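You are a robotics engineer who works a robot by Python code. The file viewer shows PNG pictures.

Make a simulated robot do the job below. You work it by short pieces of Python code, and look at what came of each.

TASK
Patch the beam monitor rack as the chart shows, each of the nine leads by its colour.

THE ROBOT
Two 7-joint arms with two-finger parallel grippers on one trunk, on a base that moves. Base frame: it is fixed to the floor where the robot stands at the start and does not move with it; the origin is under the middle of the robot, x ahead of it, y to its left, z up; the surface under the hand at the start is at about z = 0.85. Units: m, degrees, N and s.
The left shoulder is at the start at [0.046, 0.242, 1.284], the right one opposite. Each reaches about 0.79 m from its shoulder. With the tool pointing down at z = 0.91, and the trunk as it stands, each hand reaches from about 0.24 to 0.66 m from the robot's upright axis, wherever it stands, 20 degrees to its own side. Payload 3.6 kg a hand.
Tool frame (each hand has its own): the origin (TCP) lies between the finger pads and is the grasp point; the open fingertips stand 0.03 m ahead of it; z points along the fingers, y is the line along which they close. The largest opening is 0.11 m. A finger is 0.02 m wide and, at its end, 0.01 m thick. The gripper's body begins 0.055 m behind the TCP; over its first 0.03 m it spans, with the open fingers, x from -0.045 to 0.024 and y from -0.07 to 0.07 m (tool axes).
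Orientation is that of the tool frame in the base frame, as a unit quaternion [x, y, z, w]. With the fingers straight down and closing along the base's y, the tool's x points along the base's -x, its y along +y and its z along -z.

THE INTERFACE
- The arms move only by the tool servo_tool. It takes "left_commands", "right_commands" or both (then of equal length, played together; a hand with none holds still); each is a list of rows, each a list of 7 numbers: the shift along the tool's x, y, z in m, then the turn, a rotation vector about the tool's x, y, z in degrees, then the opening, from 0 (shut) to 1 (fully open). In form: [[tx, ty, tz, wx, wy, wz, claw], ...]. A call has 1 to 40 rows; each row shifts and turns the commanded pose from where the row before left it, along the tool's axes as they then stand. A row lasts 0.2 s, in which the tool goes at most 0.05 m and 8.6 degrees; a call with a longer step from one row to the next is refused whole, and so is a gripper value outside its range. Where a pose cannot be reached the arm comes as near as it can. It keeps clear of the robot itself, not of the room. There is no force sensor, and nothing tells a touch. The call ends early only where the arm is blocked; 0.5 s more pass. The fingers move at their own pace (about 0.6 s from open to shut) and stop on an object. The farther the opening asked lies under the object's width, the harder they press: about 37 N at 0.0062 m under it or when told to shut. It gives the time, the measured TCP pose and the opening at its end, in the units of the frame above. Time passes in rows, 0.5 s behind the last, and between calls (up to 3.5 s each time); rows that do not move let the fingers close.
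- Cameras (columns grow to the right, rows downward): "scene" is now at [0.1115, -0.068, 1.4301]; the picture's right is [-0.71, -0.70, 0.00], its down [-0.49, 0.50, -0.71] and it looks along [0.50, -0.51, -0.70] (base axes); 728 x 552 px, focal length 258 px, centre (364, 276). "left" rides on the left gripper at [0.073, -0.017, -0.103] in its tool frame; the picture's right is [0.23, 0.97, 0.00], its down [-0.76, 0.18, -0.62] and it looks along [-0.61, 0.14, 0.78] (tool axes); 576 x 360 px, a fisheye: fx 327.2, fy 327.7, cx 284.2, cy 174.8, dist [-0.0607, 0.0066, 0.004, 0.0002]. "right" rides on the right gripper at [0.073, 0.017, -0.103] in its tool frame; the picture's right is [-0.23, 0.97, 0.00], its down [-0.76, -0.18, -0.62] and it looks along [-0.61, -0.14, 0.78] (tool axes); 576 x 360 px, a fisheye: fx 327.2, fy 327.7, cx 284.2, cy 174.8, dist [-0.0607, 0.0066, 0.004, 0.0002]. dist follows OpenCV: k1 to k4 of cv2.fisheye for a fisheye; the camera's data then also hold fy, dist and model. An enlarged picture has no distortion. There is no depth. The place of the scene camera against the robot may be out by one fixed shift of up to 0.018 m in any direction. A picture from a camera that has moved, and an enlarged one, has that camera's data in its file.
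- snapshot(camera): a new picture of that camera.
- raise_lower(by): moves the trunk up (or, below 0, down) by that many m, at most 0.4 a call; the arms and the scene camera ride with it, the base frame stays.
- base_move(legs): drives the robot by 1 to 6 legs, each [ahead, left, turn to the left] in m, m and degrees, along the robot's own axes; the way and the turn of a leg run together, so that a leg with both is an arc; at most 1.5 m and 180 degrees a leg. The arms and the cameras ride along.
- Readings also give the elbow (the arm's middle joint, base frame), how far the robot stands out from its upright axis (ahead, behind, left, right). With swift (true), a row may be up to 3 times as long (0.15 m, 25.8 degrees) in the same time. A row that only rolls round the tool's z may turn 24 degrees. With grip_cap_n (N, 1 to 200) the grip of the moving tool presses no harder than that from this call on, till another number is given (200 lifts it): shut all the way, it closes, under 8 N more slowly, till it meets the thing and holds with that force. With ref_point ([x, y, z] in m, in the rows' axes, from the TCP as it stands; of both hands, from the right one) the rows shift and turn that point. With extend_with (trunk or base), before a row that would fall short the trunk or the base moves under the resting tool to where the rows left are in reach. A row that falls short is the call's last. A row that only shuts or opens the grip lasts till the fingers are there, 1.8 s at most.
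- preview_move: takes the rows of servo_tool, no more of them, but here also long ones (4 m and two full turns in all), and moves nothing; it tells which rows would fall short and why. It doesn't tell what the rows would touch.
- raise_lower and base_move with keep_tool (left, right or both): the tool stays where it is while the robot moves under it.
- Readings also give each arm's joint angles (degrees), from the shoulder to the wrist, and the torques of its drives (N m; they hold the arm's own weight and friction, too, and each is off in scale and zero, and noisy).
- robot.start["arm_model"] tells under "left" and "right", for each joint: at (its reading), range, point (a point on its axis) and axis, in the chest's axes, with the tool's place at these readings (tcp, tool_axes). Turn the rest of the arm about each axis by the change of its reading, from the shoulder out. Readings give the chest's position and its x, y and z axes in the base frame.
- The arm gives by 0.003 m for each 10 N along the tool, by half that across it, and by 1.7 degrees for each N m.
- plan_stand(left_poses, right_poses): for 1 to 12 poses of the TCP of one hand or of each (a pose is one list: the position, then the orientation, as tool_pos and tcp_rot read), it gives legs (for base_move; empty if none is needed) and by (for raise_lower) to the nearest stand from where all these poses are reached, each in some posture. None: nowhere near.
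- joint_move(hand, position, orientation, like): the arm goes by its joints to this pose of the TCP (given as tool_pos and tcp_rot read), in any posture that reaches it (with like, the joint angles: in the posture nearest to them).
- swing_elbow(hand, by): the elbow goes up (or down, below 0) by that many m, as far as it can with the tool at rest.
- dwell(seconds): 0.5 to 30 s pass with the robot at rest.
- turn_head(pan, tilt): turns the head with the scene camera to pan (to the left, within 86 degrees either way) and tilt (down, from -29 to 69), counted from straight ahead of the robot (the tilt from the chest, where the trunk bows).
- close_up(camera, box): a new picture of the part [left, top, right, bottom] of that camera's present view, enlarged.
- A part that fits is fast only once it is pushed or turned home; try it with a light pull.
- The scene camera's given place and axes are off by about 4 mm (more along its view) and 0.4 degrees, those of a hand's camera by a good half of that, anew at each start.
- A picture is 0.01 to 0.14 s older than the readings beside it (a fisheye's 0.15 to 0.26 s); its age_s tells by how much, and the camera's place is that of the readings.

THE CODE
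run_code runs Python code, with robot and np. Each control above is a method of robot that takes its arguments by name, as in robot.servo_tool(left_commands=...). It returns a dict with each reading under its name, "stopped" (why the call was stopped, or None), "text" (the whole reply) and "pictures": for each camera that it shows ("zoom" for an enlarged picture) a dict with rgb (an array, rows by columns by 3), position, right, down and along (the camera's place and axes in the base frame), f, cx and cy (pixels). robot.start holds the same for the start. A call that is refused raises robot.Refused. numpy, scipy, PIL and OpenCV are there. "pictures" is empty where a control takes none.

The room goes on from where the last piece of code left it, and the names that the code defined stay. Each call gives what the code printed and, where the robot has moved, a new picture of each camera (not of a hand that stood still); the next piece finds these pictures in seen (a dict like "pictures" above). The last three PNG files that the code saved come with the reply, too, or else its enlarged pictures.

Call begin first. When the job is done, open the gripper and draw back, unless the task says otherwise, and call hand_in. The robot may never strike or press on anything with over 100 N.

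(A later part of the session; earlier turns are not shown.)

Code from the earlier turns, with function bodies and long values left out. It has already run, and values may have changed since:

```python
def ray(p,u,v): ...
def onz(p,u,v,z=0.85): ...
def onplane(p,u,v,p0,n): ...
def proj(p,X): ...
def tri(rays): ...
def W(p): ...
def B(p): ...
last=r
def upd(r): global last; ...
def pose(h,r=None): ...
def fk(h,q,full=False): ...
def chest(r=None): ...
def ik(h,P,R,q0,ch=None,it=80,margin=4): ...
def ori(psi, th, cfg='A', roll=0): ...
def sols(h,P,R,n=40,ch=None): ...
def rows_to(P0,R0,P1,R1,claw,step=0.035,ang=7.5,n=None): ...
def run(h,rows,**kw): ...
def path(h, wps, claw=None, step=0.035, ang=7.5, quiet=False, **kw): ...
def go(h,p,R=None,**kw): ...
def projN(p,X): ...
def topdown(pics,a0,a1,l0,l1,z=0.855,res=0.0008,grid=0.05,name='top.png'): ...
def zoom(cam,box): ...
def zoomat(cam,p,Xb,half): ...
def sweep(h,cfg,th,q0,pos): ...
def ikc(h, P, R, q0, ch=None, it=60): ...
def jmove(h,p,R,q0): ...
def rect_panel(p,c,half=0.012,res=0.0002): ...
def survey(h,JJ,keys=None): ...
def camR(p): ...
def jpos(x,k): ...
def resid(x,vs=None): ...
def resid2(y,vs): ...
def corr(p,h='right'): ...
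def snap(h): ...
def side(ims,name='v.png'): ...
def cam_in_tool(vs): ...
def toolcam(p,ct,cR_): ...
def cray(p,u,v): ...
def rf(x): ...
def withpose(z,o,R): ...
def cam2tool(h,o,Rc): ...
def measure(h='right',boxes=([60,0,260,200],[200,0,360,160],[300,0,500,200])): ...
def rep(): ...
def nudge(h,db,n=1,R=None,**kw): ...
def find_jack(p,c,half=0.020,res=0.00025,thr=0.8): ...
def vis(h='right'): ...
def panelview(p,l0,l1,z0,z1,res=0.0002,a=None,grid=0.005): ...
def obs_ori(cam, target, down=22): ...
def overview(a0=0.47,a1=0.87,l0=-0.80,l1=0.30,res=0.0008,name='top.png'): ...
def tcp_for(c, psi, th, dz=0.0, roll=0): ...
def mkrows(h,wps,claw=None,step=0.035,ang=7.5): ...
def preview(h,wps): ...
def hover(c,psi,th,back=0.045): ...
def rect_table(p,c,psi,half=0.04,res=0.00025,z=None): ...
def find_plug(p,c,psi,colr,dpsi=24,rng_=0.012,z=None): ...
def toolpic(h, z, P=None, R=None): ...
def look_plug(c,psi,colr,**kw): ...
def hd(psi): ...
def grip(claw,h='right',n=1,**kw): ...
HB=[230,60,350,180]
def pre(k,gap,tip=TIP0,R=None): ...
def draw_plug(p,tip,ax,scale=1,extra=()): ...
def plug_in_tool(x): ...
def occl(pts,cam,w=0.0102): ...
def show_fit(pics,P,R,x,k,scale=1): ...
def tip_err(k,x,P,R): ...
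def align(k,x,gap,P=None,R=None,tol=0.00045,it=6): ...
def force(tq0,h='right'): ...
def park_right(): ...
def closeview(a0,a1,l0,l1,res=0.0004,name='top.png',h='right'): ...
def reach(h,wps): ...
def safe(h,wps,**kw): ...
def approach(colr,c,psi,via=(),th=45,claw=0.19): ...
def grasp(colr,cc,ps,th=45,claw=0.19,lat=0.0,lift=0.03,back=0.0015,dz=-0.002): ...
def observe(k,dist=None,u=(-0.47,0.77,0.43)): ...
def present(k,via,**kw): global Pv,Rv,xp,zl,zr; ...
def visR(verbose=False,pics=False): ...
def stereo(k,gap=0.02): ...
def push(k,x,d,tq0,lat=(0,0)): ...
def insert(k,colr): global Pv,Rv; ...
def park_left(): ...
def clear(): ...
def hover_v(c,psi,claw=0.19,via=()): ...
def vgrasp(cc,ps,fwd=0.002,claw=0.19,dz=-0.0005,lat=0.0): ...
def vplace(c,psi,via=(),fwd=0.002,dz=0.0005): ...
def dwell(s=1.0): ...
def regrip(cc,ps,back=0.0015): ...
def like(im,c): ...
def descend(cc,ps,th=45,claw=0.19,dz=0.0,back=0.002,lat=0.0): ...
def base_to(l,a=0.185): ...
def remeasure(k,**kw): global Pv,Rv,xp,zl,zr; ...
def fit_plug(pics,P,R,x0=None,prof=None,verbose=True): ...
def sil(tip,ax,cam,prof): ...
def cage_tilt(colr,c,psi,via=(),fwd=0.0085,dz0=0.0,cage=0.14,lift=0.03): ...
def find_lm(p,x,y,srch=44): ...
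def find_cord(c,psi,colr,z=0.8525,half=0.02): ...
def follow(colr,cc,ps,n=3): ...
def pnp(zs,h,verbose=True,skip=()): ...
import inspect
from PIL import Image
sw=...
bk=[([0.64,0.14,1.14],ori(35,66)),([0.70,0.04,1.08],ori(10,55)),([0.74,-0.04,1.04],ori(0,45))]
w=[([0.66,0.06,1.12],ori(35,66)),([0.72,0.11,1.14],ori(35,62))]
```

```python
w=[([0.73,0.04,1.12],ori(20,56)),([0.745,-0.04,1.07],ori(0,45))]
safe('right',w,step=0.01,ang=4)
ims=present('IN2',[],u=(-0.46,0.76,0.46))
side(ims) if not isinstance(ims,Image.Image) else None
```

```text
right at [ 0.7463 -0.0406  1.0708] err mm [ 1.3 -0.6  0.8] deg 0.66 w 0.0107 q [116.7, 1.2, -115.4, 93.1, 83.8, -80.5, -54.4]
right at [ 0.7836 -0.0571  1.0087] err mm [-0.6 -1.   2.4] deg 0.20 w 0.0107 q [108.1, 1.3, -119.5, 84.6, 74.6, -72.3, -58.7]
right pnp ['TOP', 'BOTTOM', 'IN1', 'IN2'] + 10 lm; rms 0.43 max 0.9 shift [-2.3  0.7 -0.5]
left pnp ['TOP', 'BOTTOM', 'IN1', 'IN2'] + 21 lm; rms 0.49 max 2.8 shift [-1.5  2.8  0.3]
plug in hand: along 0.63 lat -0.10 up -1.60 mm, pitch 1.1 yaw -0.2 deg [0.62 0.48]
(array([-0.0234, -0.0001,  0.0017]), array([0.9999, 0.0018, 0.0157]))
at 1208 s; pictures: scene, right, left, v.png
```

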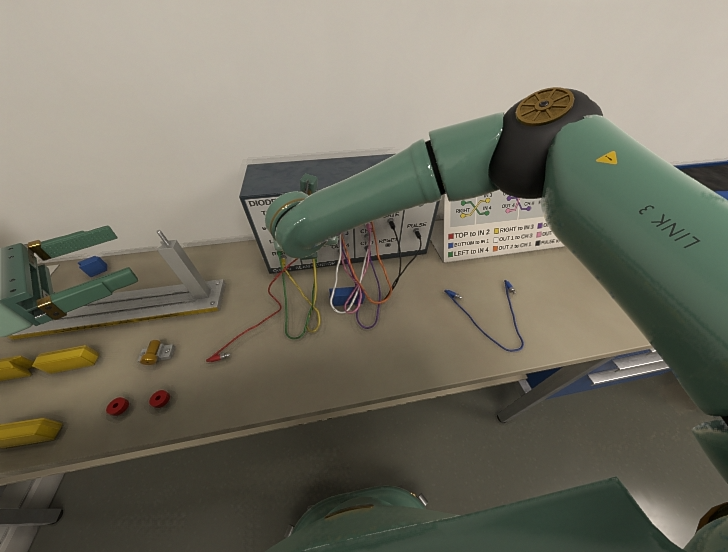

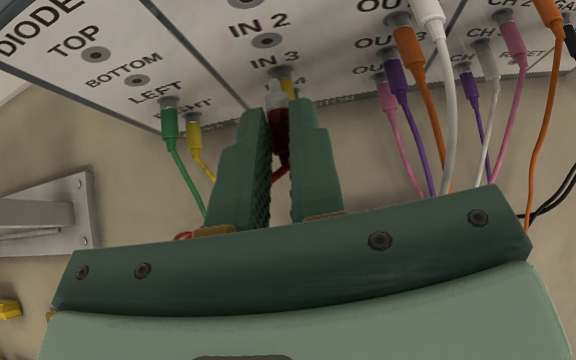

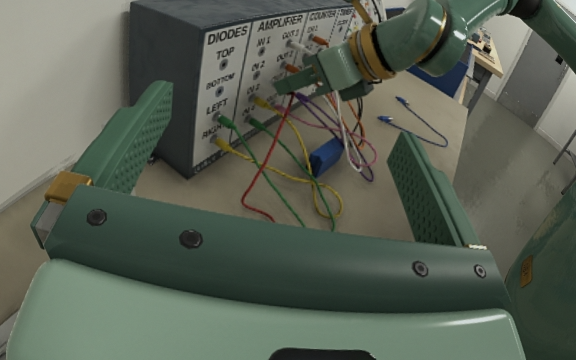

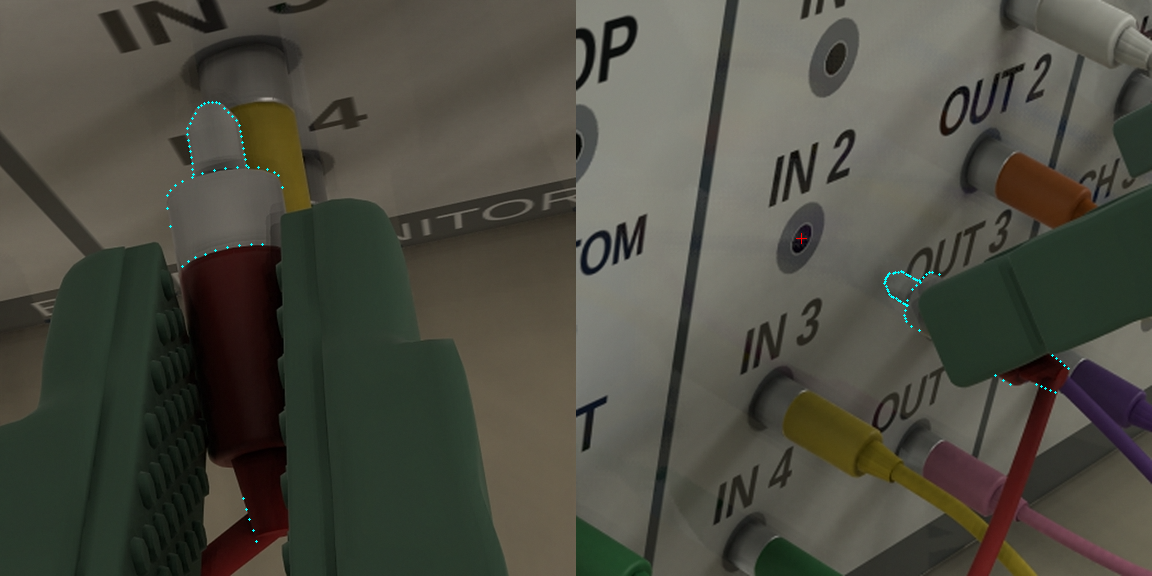

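```python
ims=insert('IN2','red');side(ims)
```

```text
tip mm [-23.39  -0.15   1.75] axis l,z deg [0.1 0.9]
  tip mm [-8.48  0.93 -2.33] axis l,z deg [ 0.1 -0.2]
  tip mm [-7.16 -0.06  0.1 ] axis l,z deg [ 0.1 -0.2]
  tip mm [-7.16 -0.06  0.1 ] axis l,z deg [ 0.1 -0.2]
  tip mm [-3.77 -0.39  0.52] axis l,z deg [ 0.1 -0.2]
  tip mm [-3.07  0.76 -0.07] axis l,z deg [ 0.1 -0.2]
  tip mm [-3.72  0.18  0.35] axis l,z deg [ 0.1 -0.2]
  push 5.7 -> tip [ 1.3 -0.1 -0.1] F [ 2.1 -0.2  1.1]
  push 4.0 -> tip [ 3.8 -0.1 -0.1] F [ 6.7 -0.1 -0.8]
  push 3.0 -> tip [ 4.8 -0.1 -0.1] F [9.7 0.5 0.4]
  push 3.0 -> tip [ 8.5 -0.1 -0.1] F [ 8.2  1.6 -0.5]
  push 3.0 -> tip [ 9.5  0.  -0.3] F [11.2  2.5  1.2]
  push 2.5 -> tip [ 9.4  0.  -0.2] F [16.6  3.2  1.3]
  push -8.3 -> tip [ 9.4  0.  -0.1] F [1.7 0.2 1.3]
  push -2.4 -> tip [ 9.4  0.  -0.1] F [-2.9 -1.3  1.4]
width 0.0206
at 1232 s; pictures: scene, right, v.png
```

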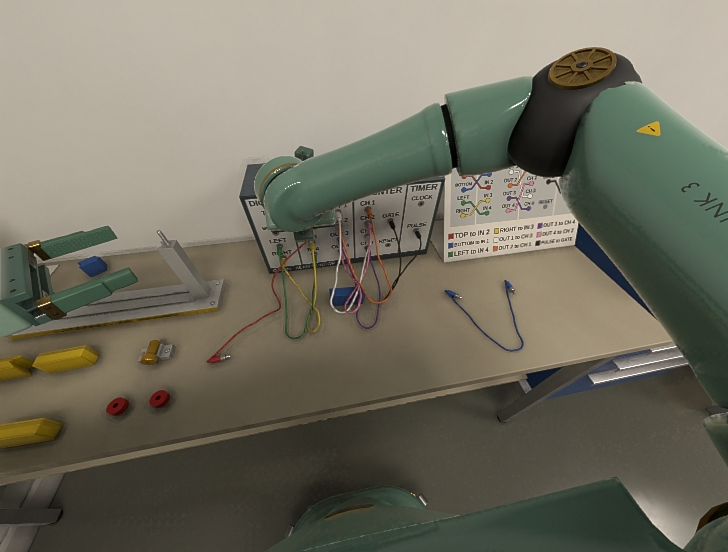

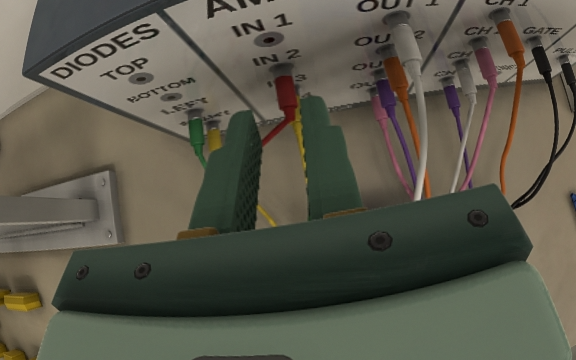

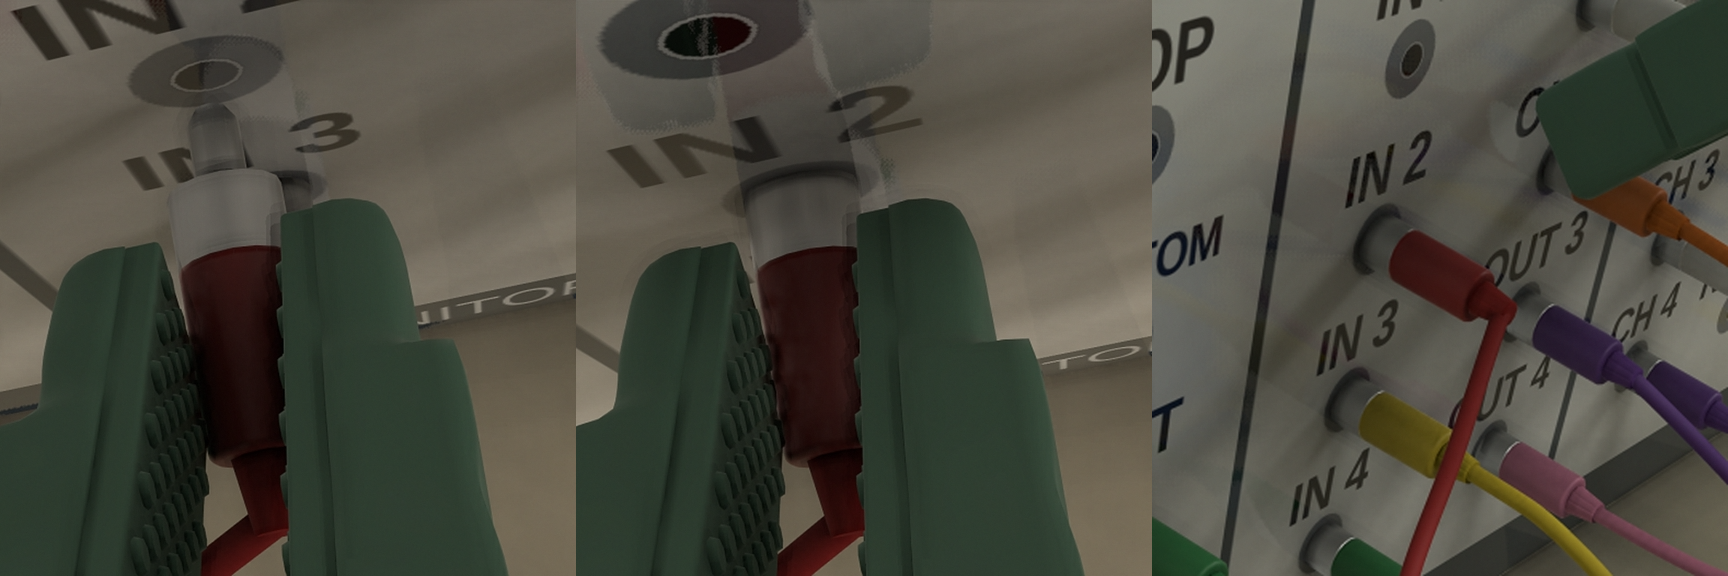

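```python
clear();im=overview(l0=-0.7,l1=0.3,res=0.0008)
```

```text
at 1238 s; pictures: scene, right, left, top.png
```

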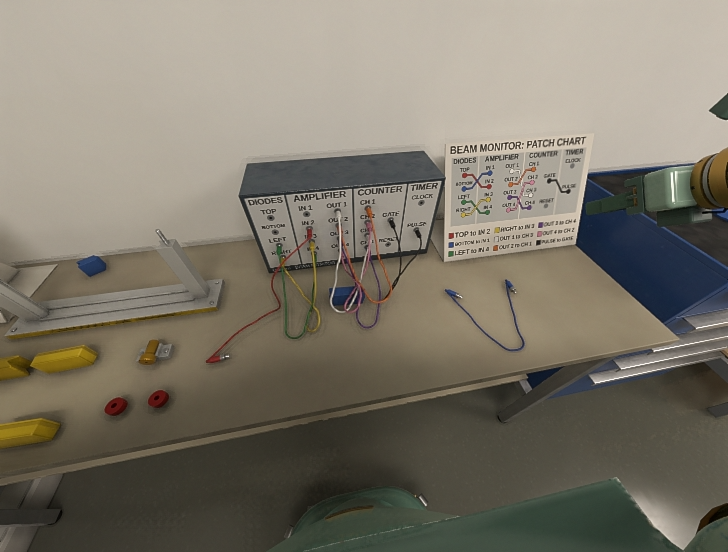

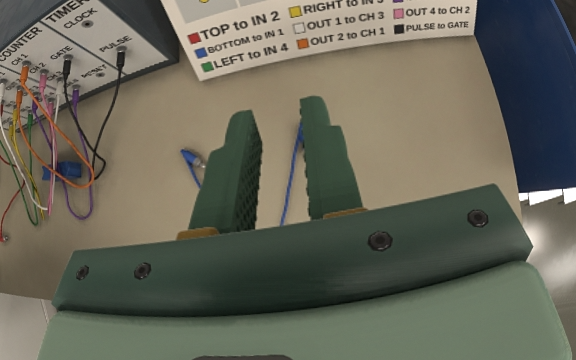

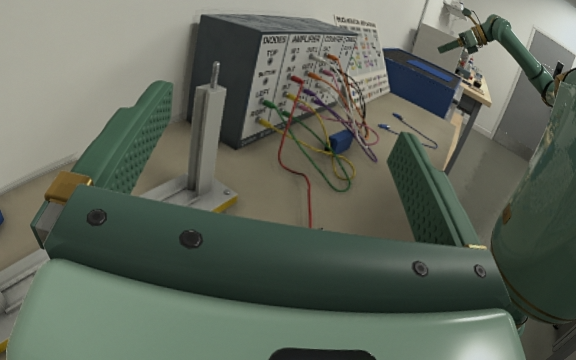

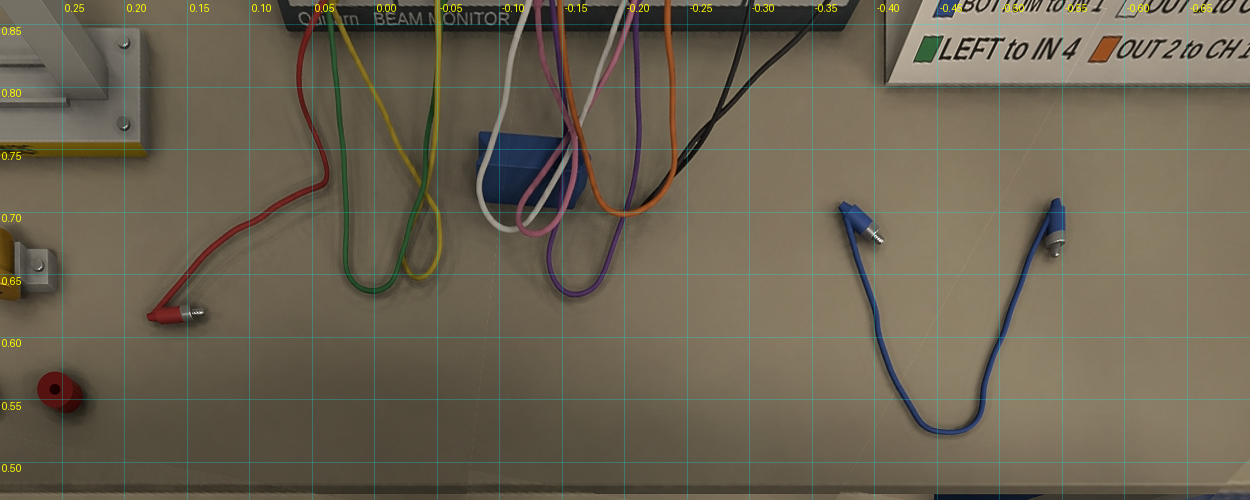

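```python
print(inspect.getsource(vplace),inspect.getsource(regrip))
via=[([0.66,-0.45,1.08],ori(0,45)),([0.68,-0.42,1.04],ori(-45,20)),([0.69,-0.40,1.0],ori(-90,0))]
hover_v([0.695,-0.388],-132,via=via)
cc,ps,sc,I=look_plug([0.695,-0.388],-132,'blue')
(Image.fromarray(np.uint8(I)) if isinstance(I,np.ndarray) else I).resize((640,640)).save('t.png')
```

```text
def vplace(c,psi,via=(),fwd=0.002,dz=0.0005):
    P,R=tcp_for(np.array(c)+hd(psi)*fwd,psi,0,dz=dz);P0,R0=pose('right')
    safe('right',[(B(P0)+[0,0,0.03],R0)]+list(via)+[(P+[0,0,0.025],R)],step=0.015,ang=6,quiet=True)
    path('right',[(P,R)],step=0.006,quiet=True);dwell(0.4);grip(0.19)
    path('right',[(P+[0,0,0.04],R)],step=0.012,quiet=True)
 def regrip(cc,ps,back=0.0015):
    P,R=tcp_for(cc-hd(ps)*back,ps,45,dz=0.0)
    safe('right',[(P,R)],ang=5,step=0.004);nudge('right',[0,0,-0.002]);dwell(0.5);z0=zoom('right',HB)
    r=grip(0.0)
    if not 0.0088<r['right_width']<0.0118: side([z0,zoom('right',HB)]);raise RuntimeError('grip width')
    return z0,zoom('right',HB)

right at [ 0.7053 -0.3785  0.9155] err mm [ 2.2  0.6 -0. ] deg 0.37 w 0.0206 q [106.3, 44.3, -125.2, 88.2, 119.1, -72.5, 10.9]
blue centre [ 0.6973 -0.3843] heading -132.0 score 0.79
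at 1244 s; pictures: scene, right, t.png
```

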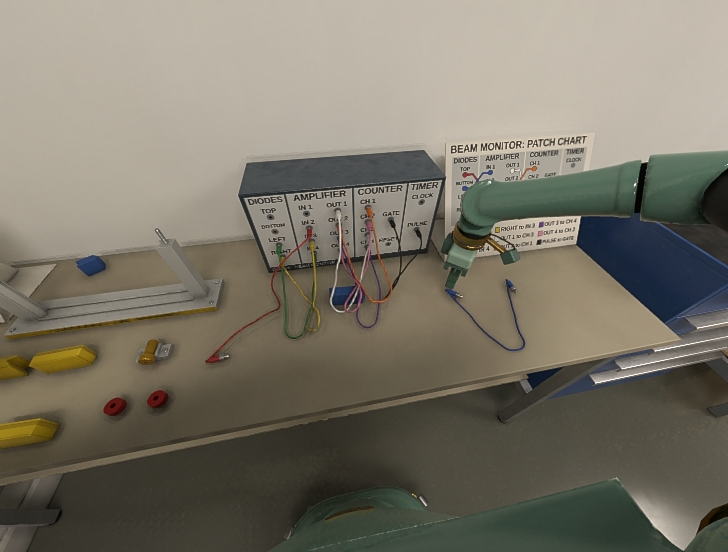

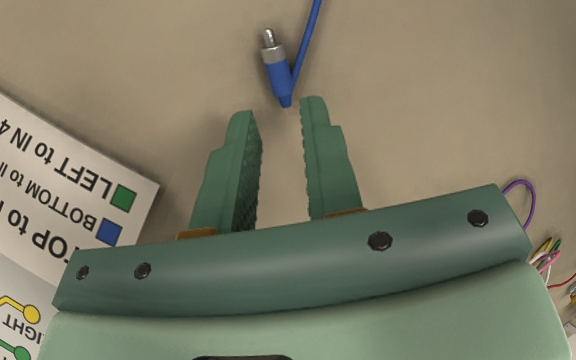

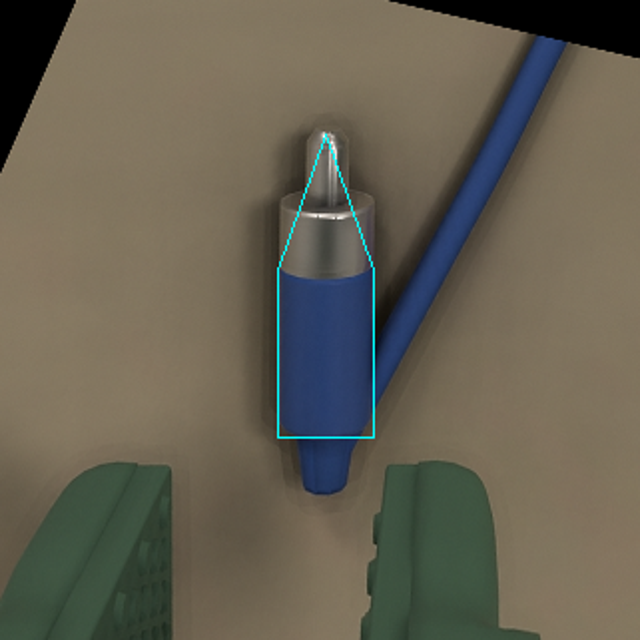

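```python
descend(cc,ps,th=0,claw=0.14,dz=0.003,back=-0.0215,lat=-0.0003);dwell(0.5);z0=zoom('right',HB)
r=grip(0.0);z1=zoom('right',HB);side([z0,z1])
```

```text
right at [ 0.6825 -0.4005  0.8845] err mm [-0.2 -0.4  1. ] deg 0.42 w 0.0155 q [99.4, 48.5, -122.1, 89.7, 111.7, -70.6, 11.2]
width 0.0104
at 1248 s; pictures: scene, right, v.png
```

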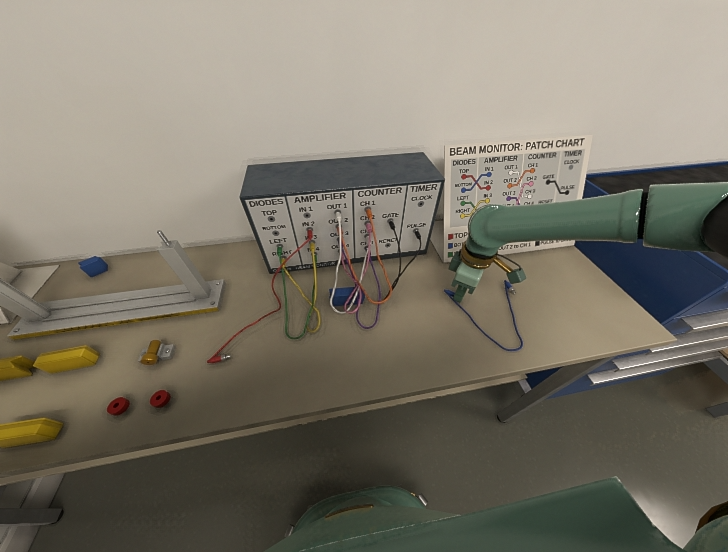

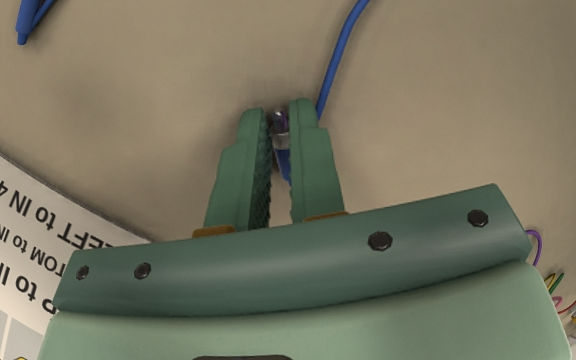

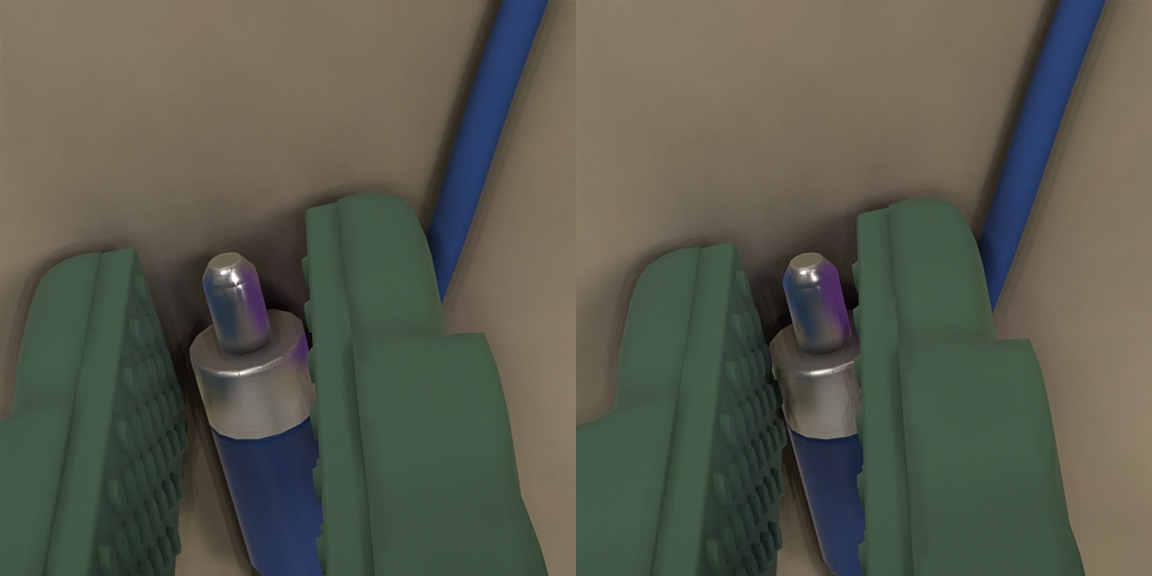

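```python
def mid(c,psi,dz=0.02,fwd=0.0215): return tcp_for(np.array(c)+hd(psi)*fwd,psi,0,dz=dz)
via=[mid([0.695,-0.375],-100),mid([0.69,-0.35],-60),mid([0.675,-0.325],-25)]
cc,ps,sc,I=cage_tilt('blue',[0.675,-0.325],-25,via=via,fwd=0.0215,dz0=0.003,lift=0.017,cage=0.15)
(Image.fromarray(np.uint8(I)) if isinstance(I,np.ndarray) else I).resize((640,640)).save('t.png')
```

```text
width 0.0167
right at [ 0.6596 -0.3173  0.8813] err mm [-1.   1.   2.7] deg 0.40 w 0.0167 q [85.9, 41.9, -119.6, 118.2, 51.7, -100.2, -26.3]
blue centre [ 0.6776 -0.3259] heading -26.0 score 0.76
at 1260 s; pictures: scene, right, t.png
```

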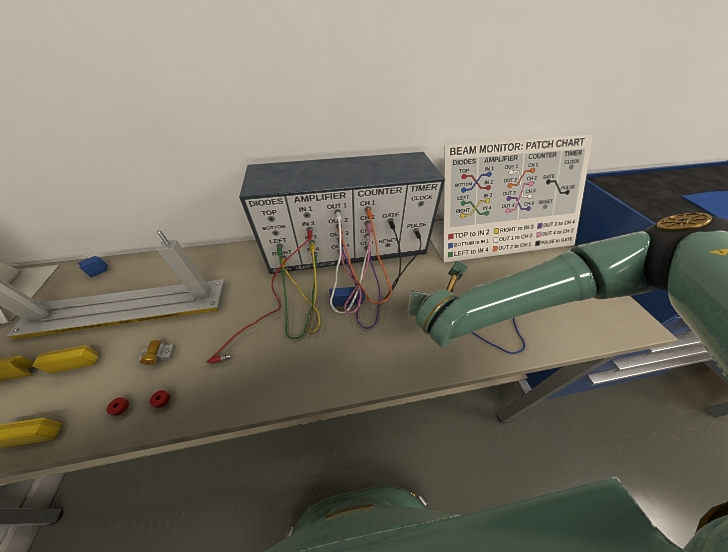

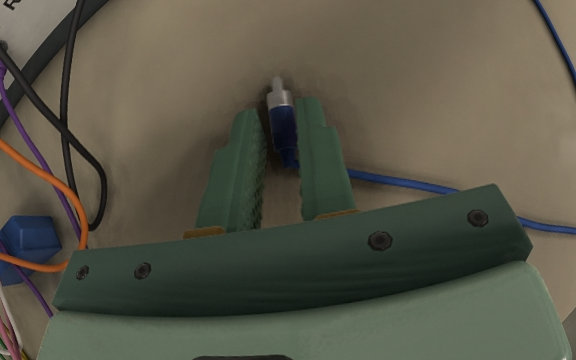

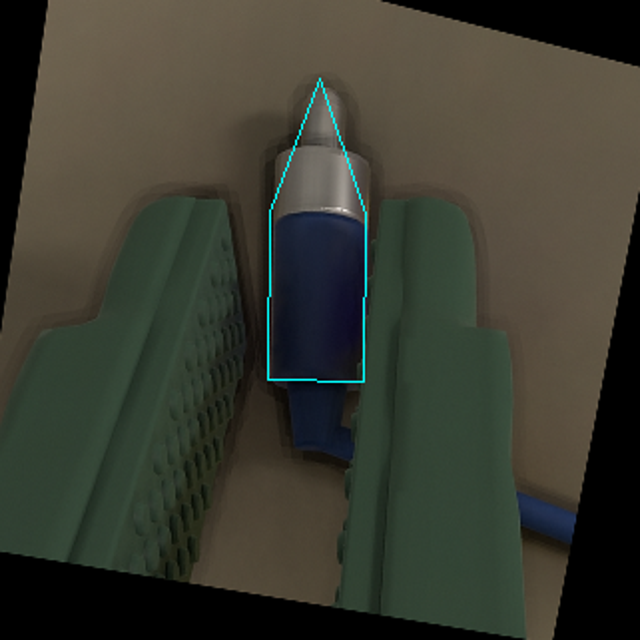

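```python
z0,z1=regrip(cc,ps)
nudge('right',[0,0,0.04],n=4);dwell(0.6);side([z0,z1,zoom('right',HB)])
```

```text
right at [ 0.6622 -0.3202  0.8787] err mm [-1.2 -1.1  0.1] deg 0.36 w 0.0166 q [85.6, 41.5, -119.6, 117.0, 51.9, -100.1, -26.5]
width 0.0104
at 1265 s; pictures: scene, right, v.png
```

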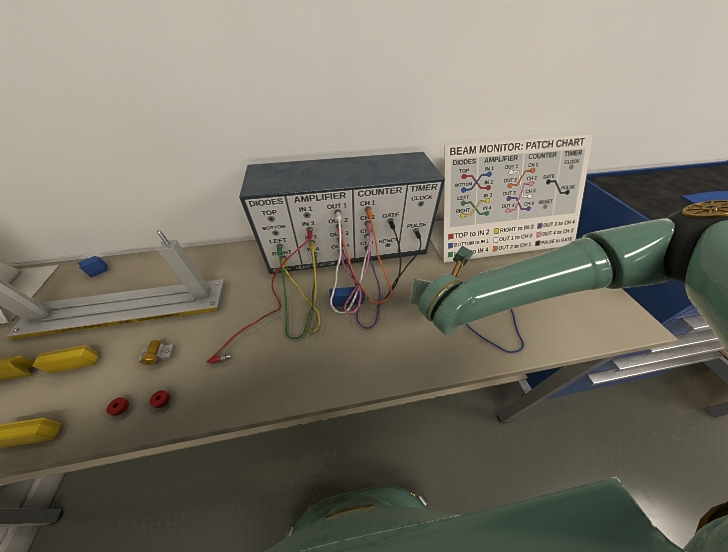

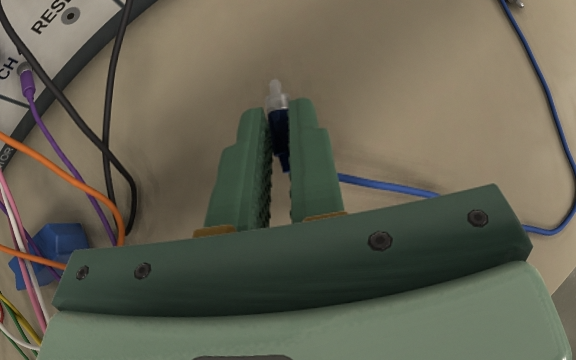

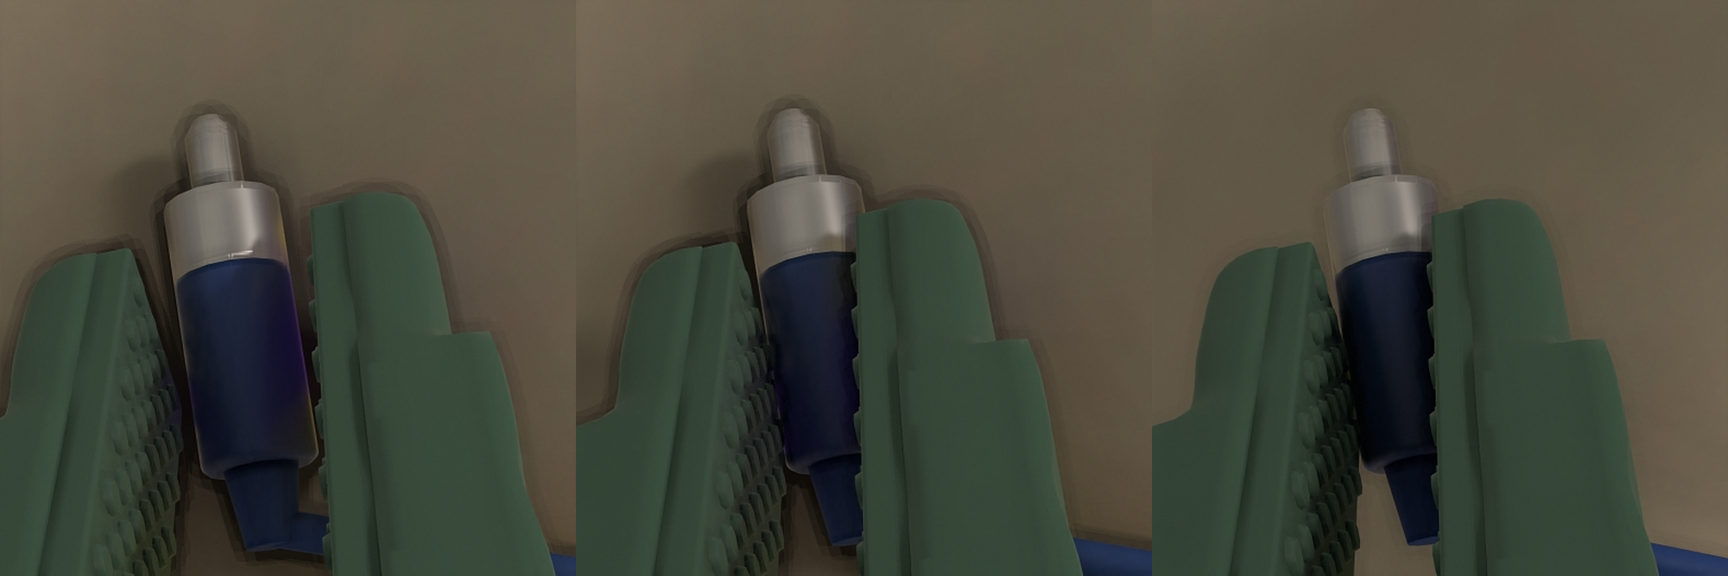

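```python
w=[([0.66,-0.28,1.0],ori(0,55)),([0.63,-0.15,1.02],ori(15,62)),([0.60,-0.02,1.03],ori(35,68)),([0.60,0.08,1.05],ori(40,70))]
safe('right',w,step=0.012,ang=4);dwell(0.6)
im=overview(l0=-0.6,l1=0.25,res=0.0008)
Image.fromarray(snap('left')['rgb']).save('l.png')
```

```text
right at [0.6045 0.0794 1.0514] err mm [ 4.5 -0.6  1.4] deg 0.50 w 0.0105 q [96.9, 0.0, -109.8, 115.4, 31.5, -84.6, -52.3]
at 1275 s; pictures: scene, right, top.png, l.png
```

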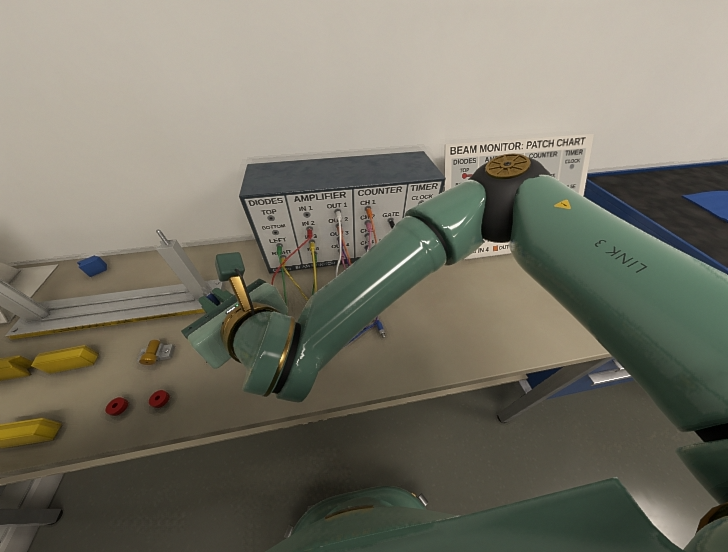

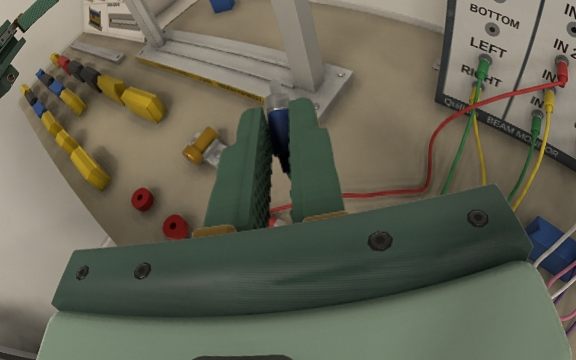

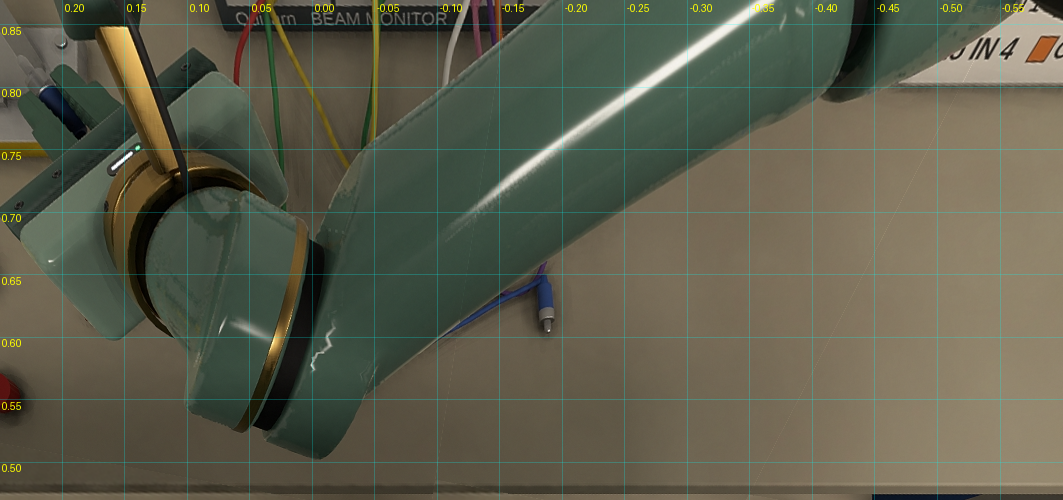

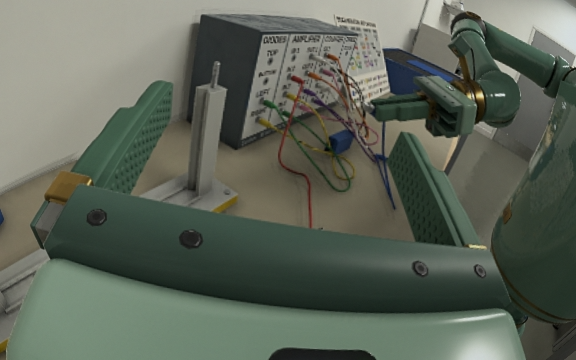

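```python
w=[([0.66,0.06,1.07],ori(25,62)),([0.73,0.03,1.05],ori(0,48))]
ims=present('BOTTOM',w,u=(-0.46,0.76,0.46))
```

```text
right at [0.7832 0.0231 1.0048] err mm [-1.   0.  -1.5] deg 0.44 w 0.0105 q [93.6, -8.8, -101.6, 67.8, 70.0, -86.0, -66.4]
right pnp ['TOP', 'BOTTOM', 'IN1'] + 6 lm; rms 0.27 max 0.6 shift [-2.9  0.8  1.4]
left pnp ['TOP', 'BOTTOM', 'IN1'] + 17 lm; rms 0.55 max 2.3 shift [-0.6  2.8  0.3]
plug in hand: along 0.05 lat -0.12 up -1.51 mm, pitch 0.2 yaw -0.1 deg [0.65 0.6 ]
(array([-0.0235, -0.0005, -0.0027]), array([ 1.    , -0.0041,  0.0014]))
at 1281 s; pictures: scene, right, left, 2800_zoom.png, 2802_zoom.png, 2803_zoom.png
```

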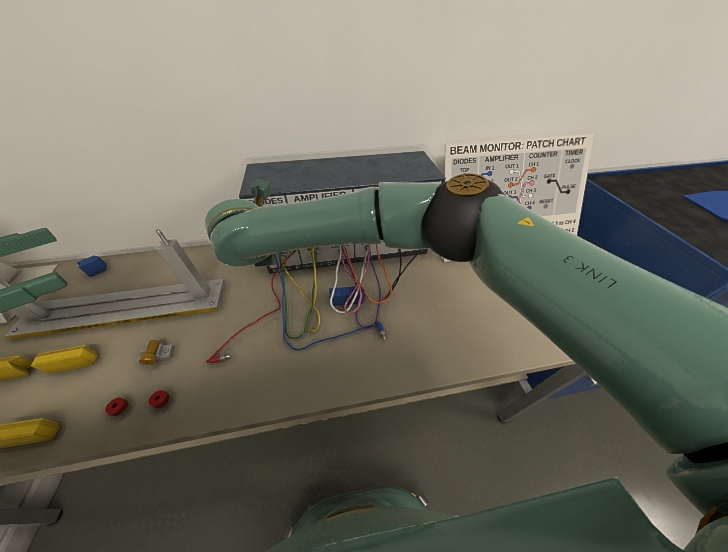

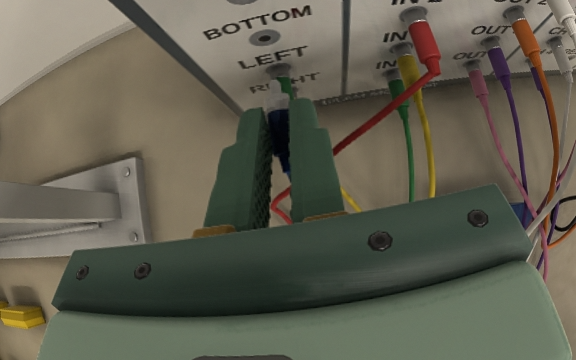

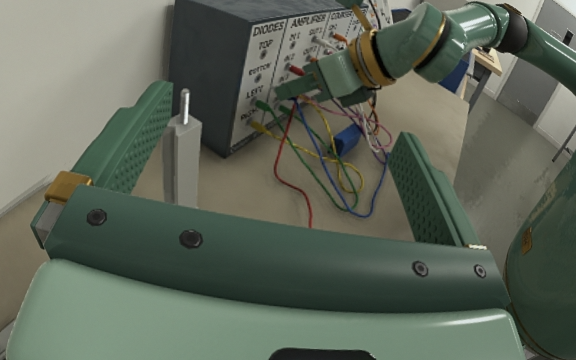

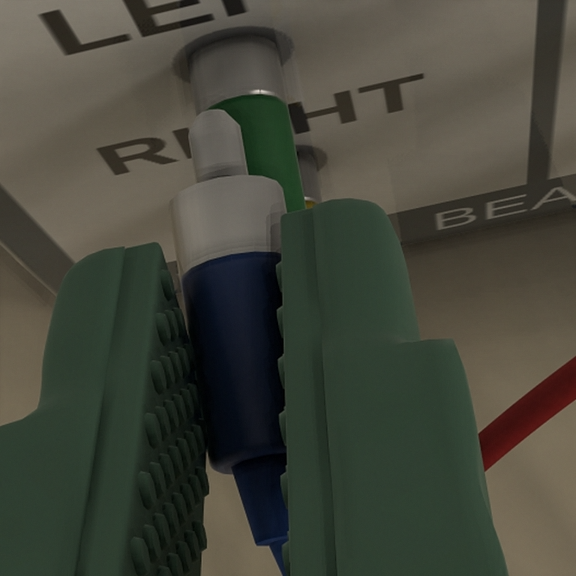

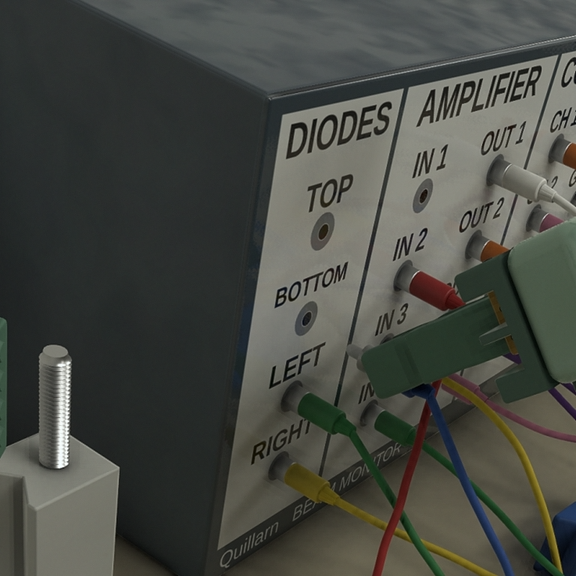

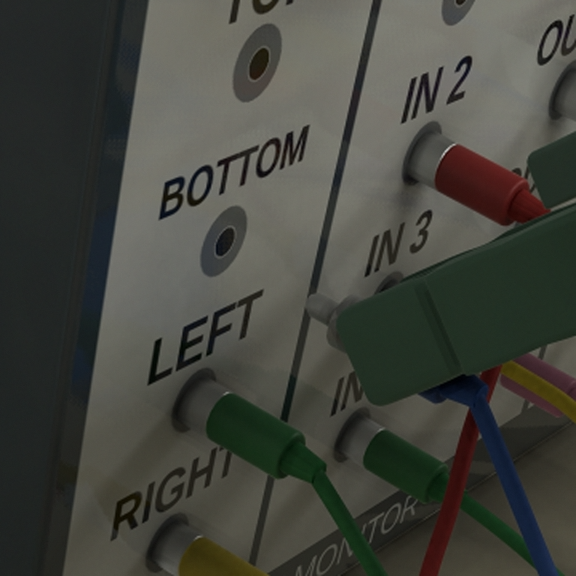

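```python
side(ims);print(B(np.array(last['right_elbow'])) if 'right_elbow' in last else [k for k in last])
```

```text
[ 0.5532 -0.2439  1.1955]
at 1281 s; pictures: v.png
```

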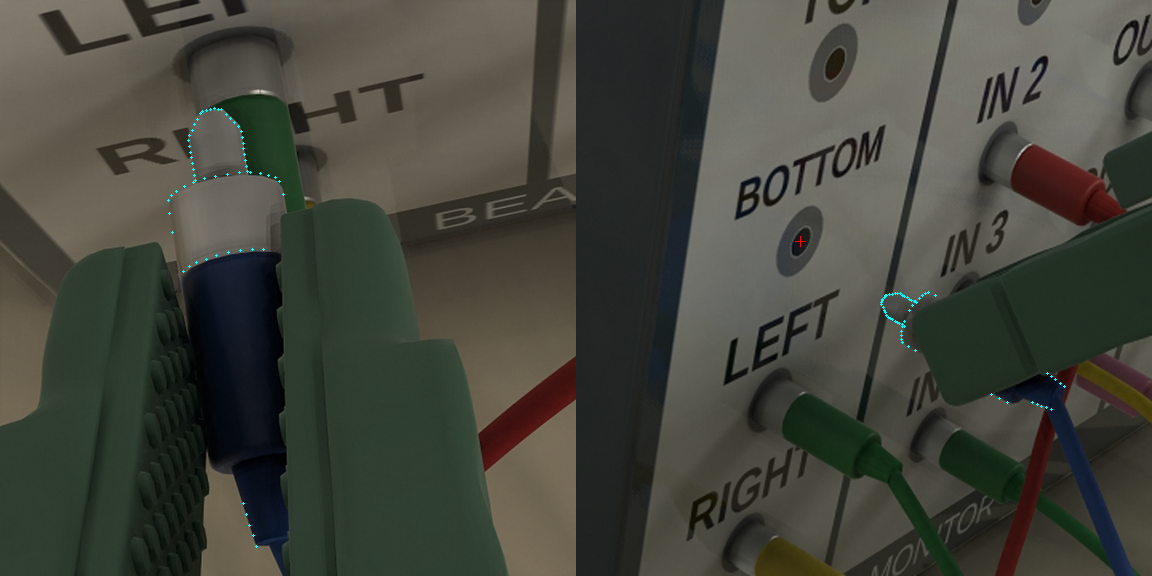

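```python
ims=insert('BOTTOM','blue');side(ims)
```

```text
tip mm [-23.45  -0.47  -2.72] axis l,z deg [-0.2  0.1]
  tip mm [-9.28 -0.6   0.81] axis l,z deg [-0.2  0.1]
  tip mm [-7.63  0.47  0.19] axis l,z deg [-0.2  0.1]
  tip mm [-7.63  0.47  0.19] axis l,z deg [-0.2  0.1]
  tip mm [-2.94 -0.01  0.1 ] axis l,z deg [-0.2  0. ]
  push 4.9 -> tip [ 1.5 -0.1 -0.1] F [2.  0.4 1.6]
  push 4.0 -> tip [ 3.7 -0.1 -0.1] F [5.5 1.1 1.3]
  push 3.0 -> tip [ 5.  -0.  -0.1] F [9.3 3.7 1.9]
  push 3.0 -> tip [ 9.2 -0.  -0.1] F [8.5 3.1 2. ]
  push 2.5 -> tip [ 9.7 -0.  -0.1] F [12.8  4.2  2.5]
  push 2.5 -> tip [ 9.7 -0.  -0.1] F [18.   6.3  2.9]
  push -9.0 -> tip [ 9.7 -0.  -0. ] F [-0.8  1.6  0.5]
  push -1.2 -> tip [ 9.7 -0.  -0. ] F [-4.9  1.2  0.7]
width 0.0206
at 1302 s; pictures: scene, right, v.png
```

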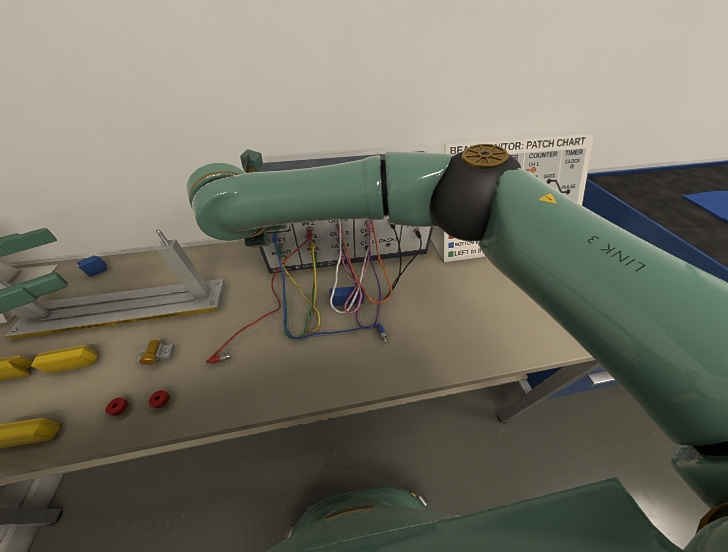

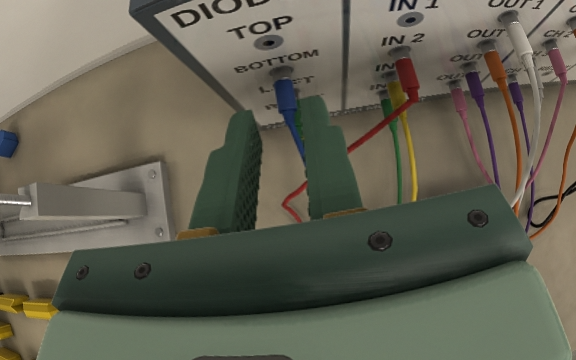

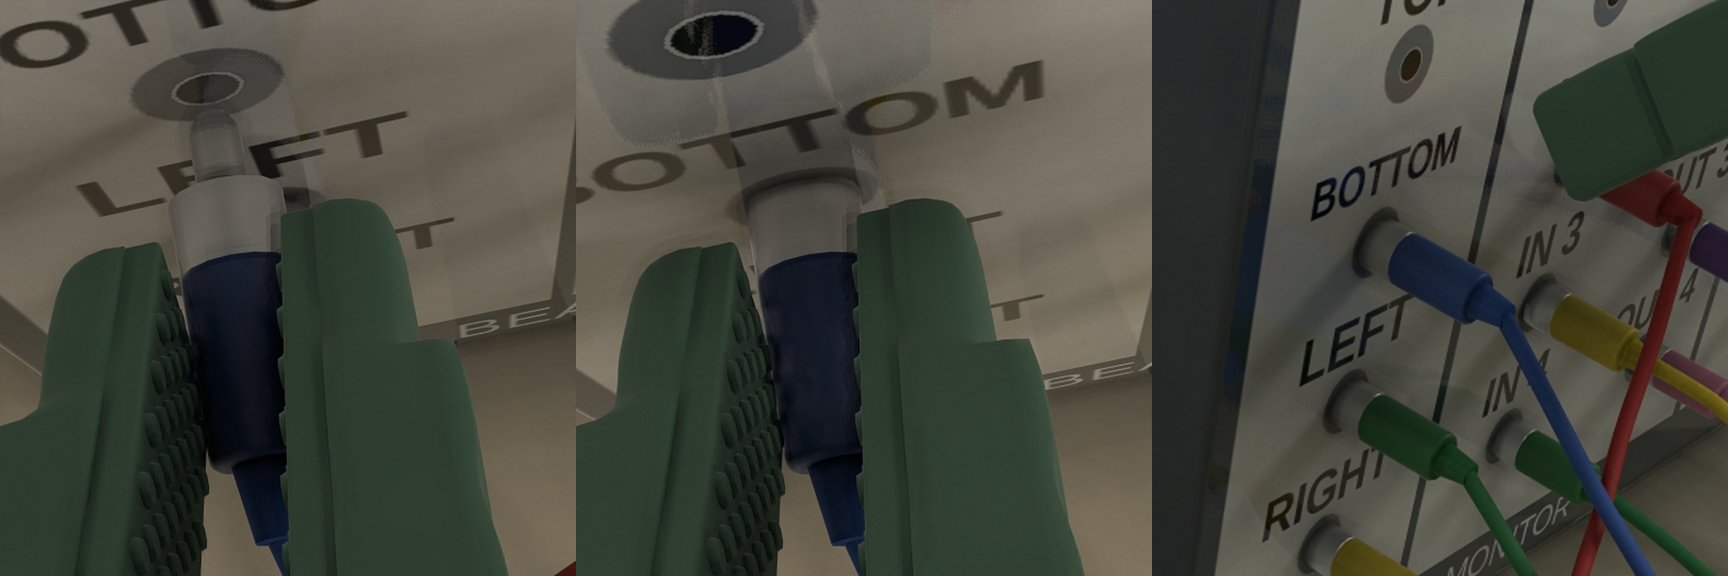

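```python
clear();im=overview(l0=-0.45,l1=0.3,res=0.0006)
print(last['right_joint angles'])
```

```text
[109.5, 101.4, -88.7, 123.5, 97.8, -71.8, -135.3]
at 1308 s; pictures: scene, right, left, top.png
```

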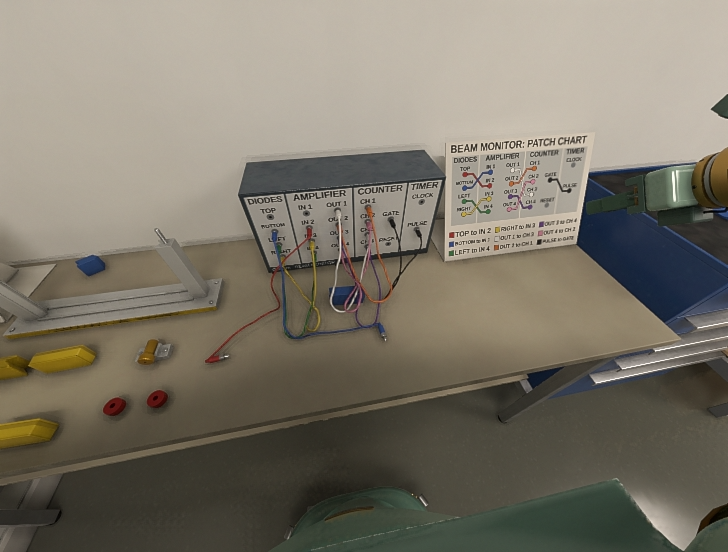

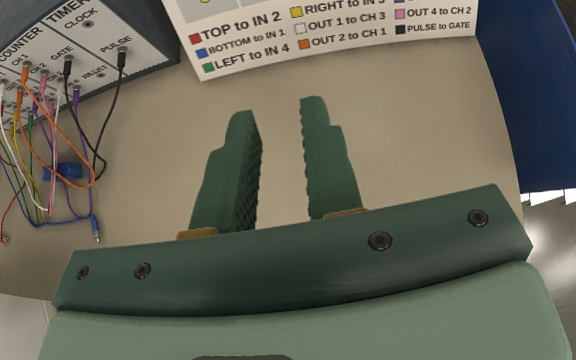

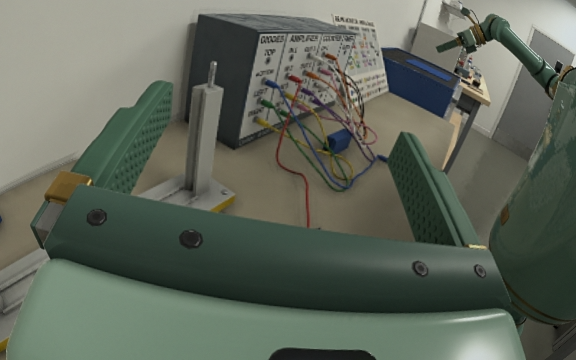

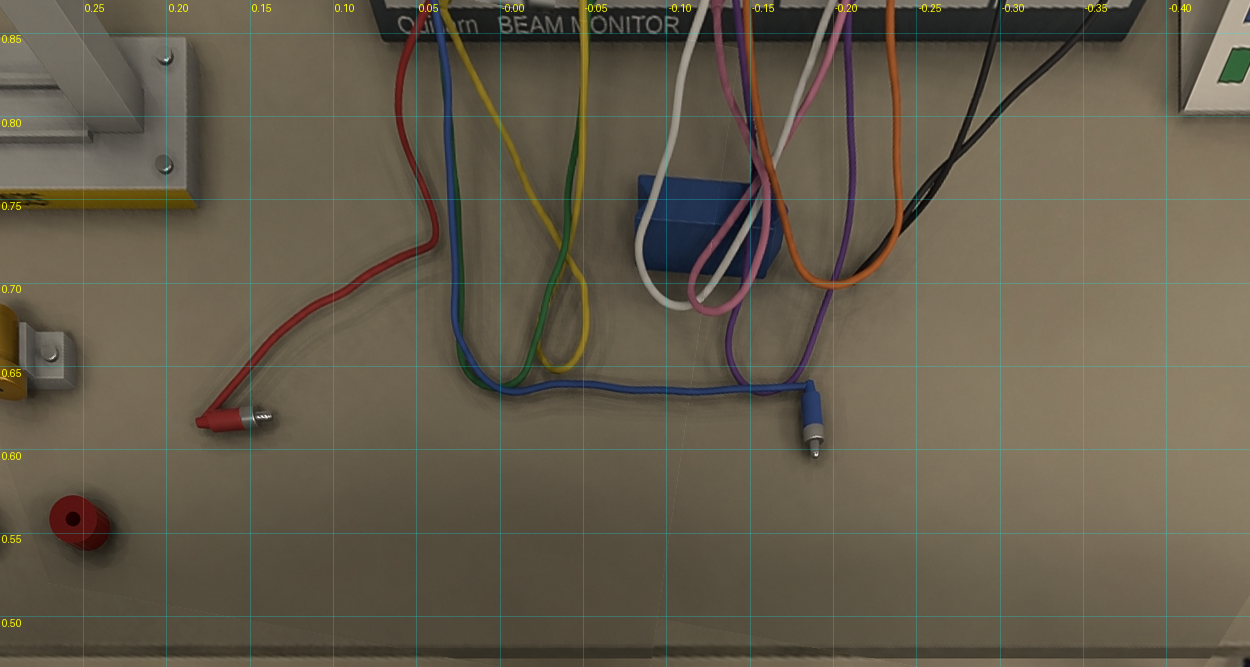

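```python
via=[([0.66,-0.45,1.08],ori(0,45)),([0.64,-0.38,1.04],ori(-45,20)),([0.62,-0.30,1.02],ori(-90,0)),([0.62,-0.22,1.0],ori(-150,0))]
hover_v([0.624,-0.188],-176,via=via)
cc,ps,sc,I=look_plug([0.624,-0.188],-176,'blue')
(Image.fromarray(np.uint8(I)) if isinstance(I,np.ndarray) else I).resize((640,640)).save('t.png')
```

```text
right at [ 0.6363 -0.1877  0.9152] err mm [ 0.3 -0.5 -0.3] deg 0.27 w 0.0206 q [104.6, 24.3, -120.9, 102.2, 111.6, -72.4, 90.8]
blue centre [ 0.6252 -0.1867] heading -175.0 score 0.79
at 1316 s; pictures: scene, right, t.png
```

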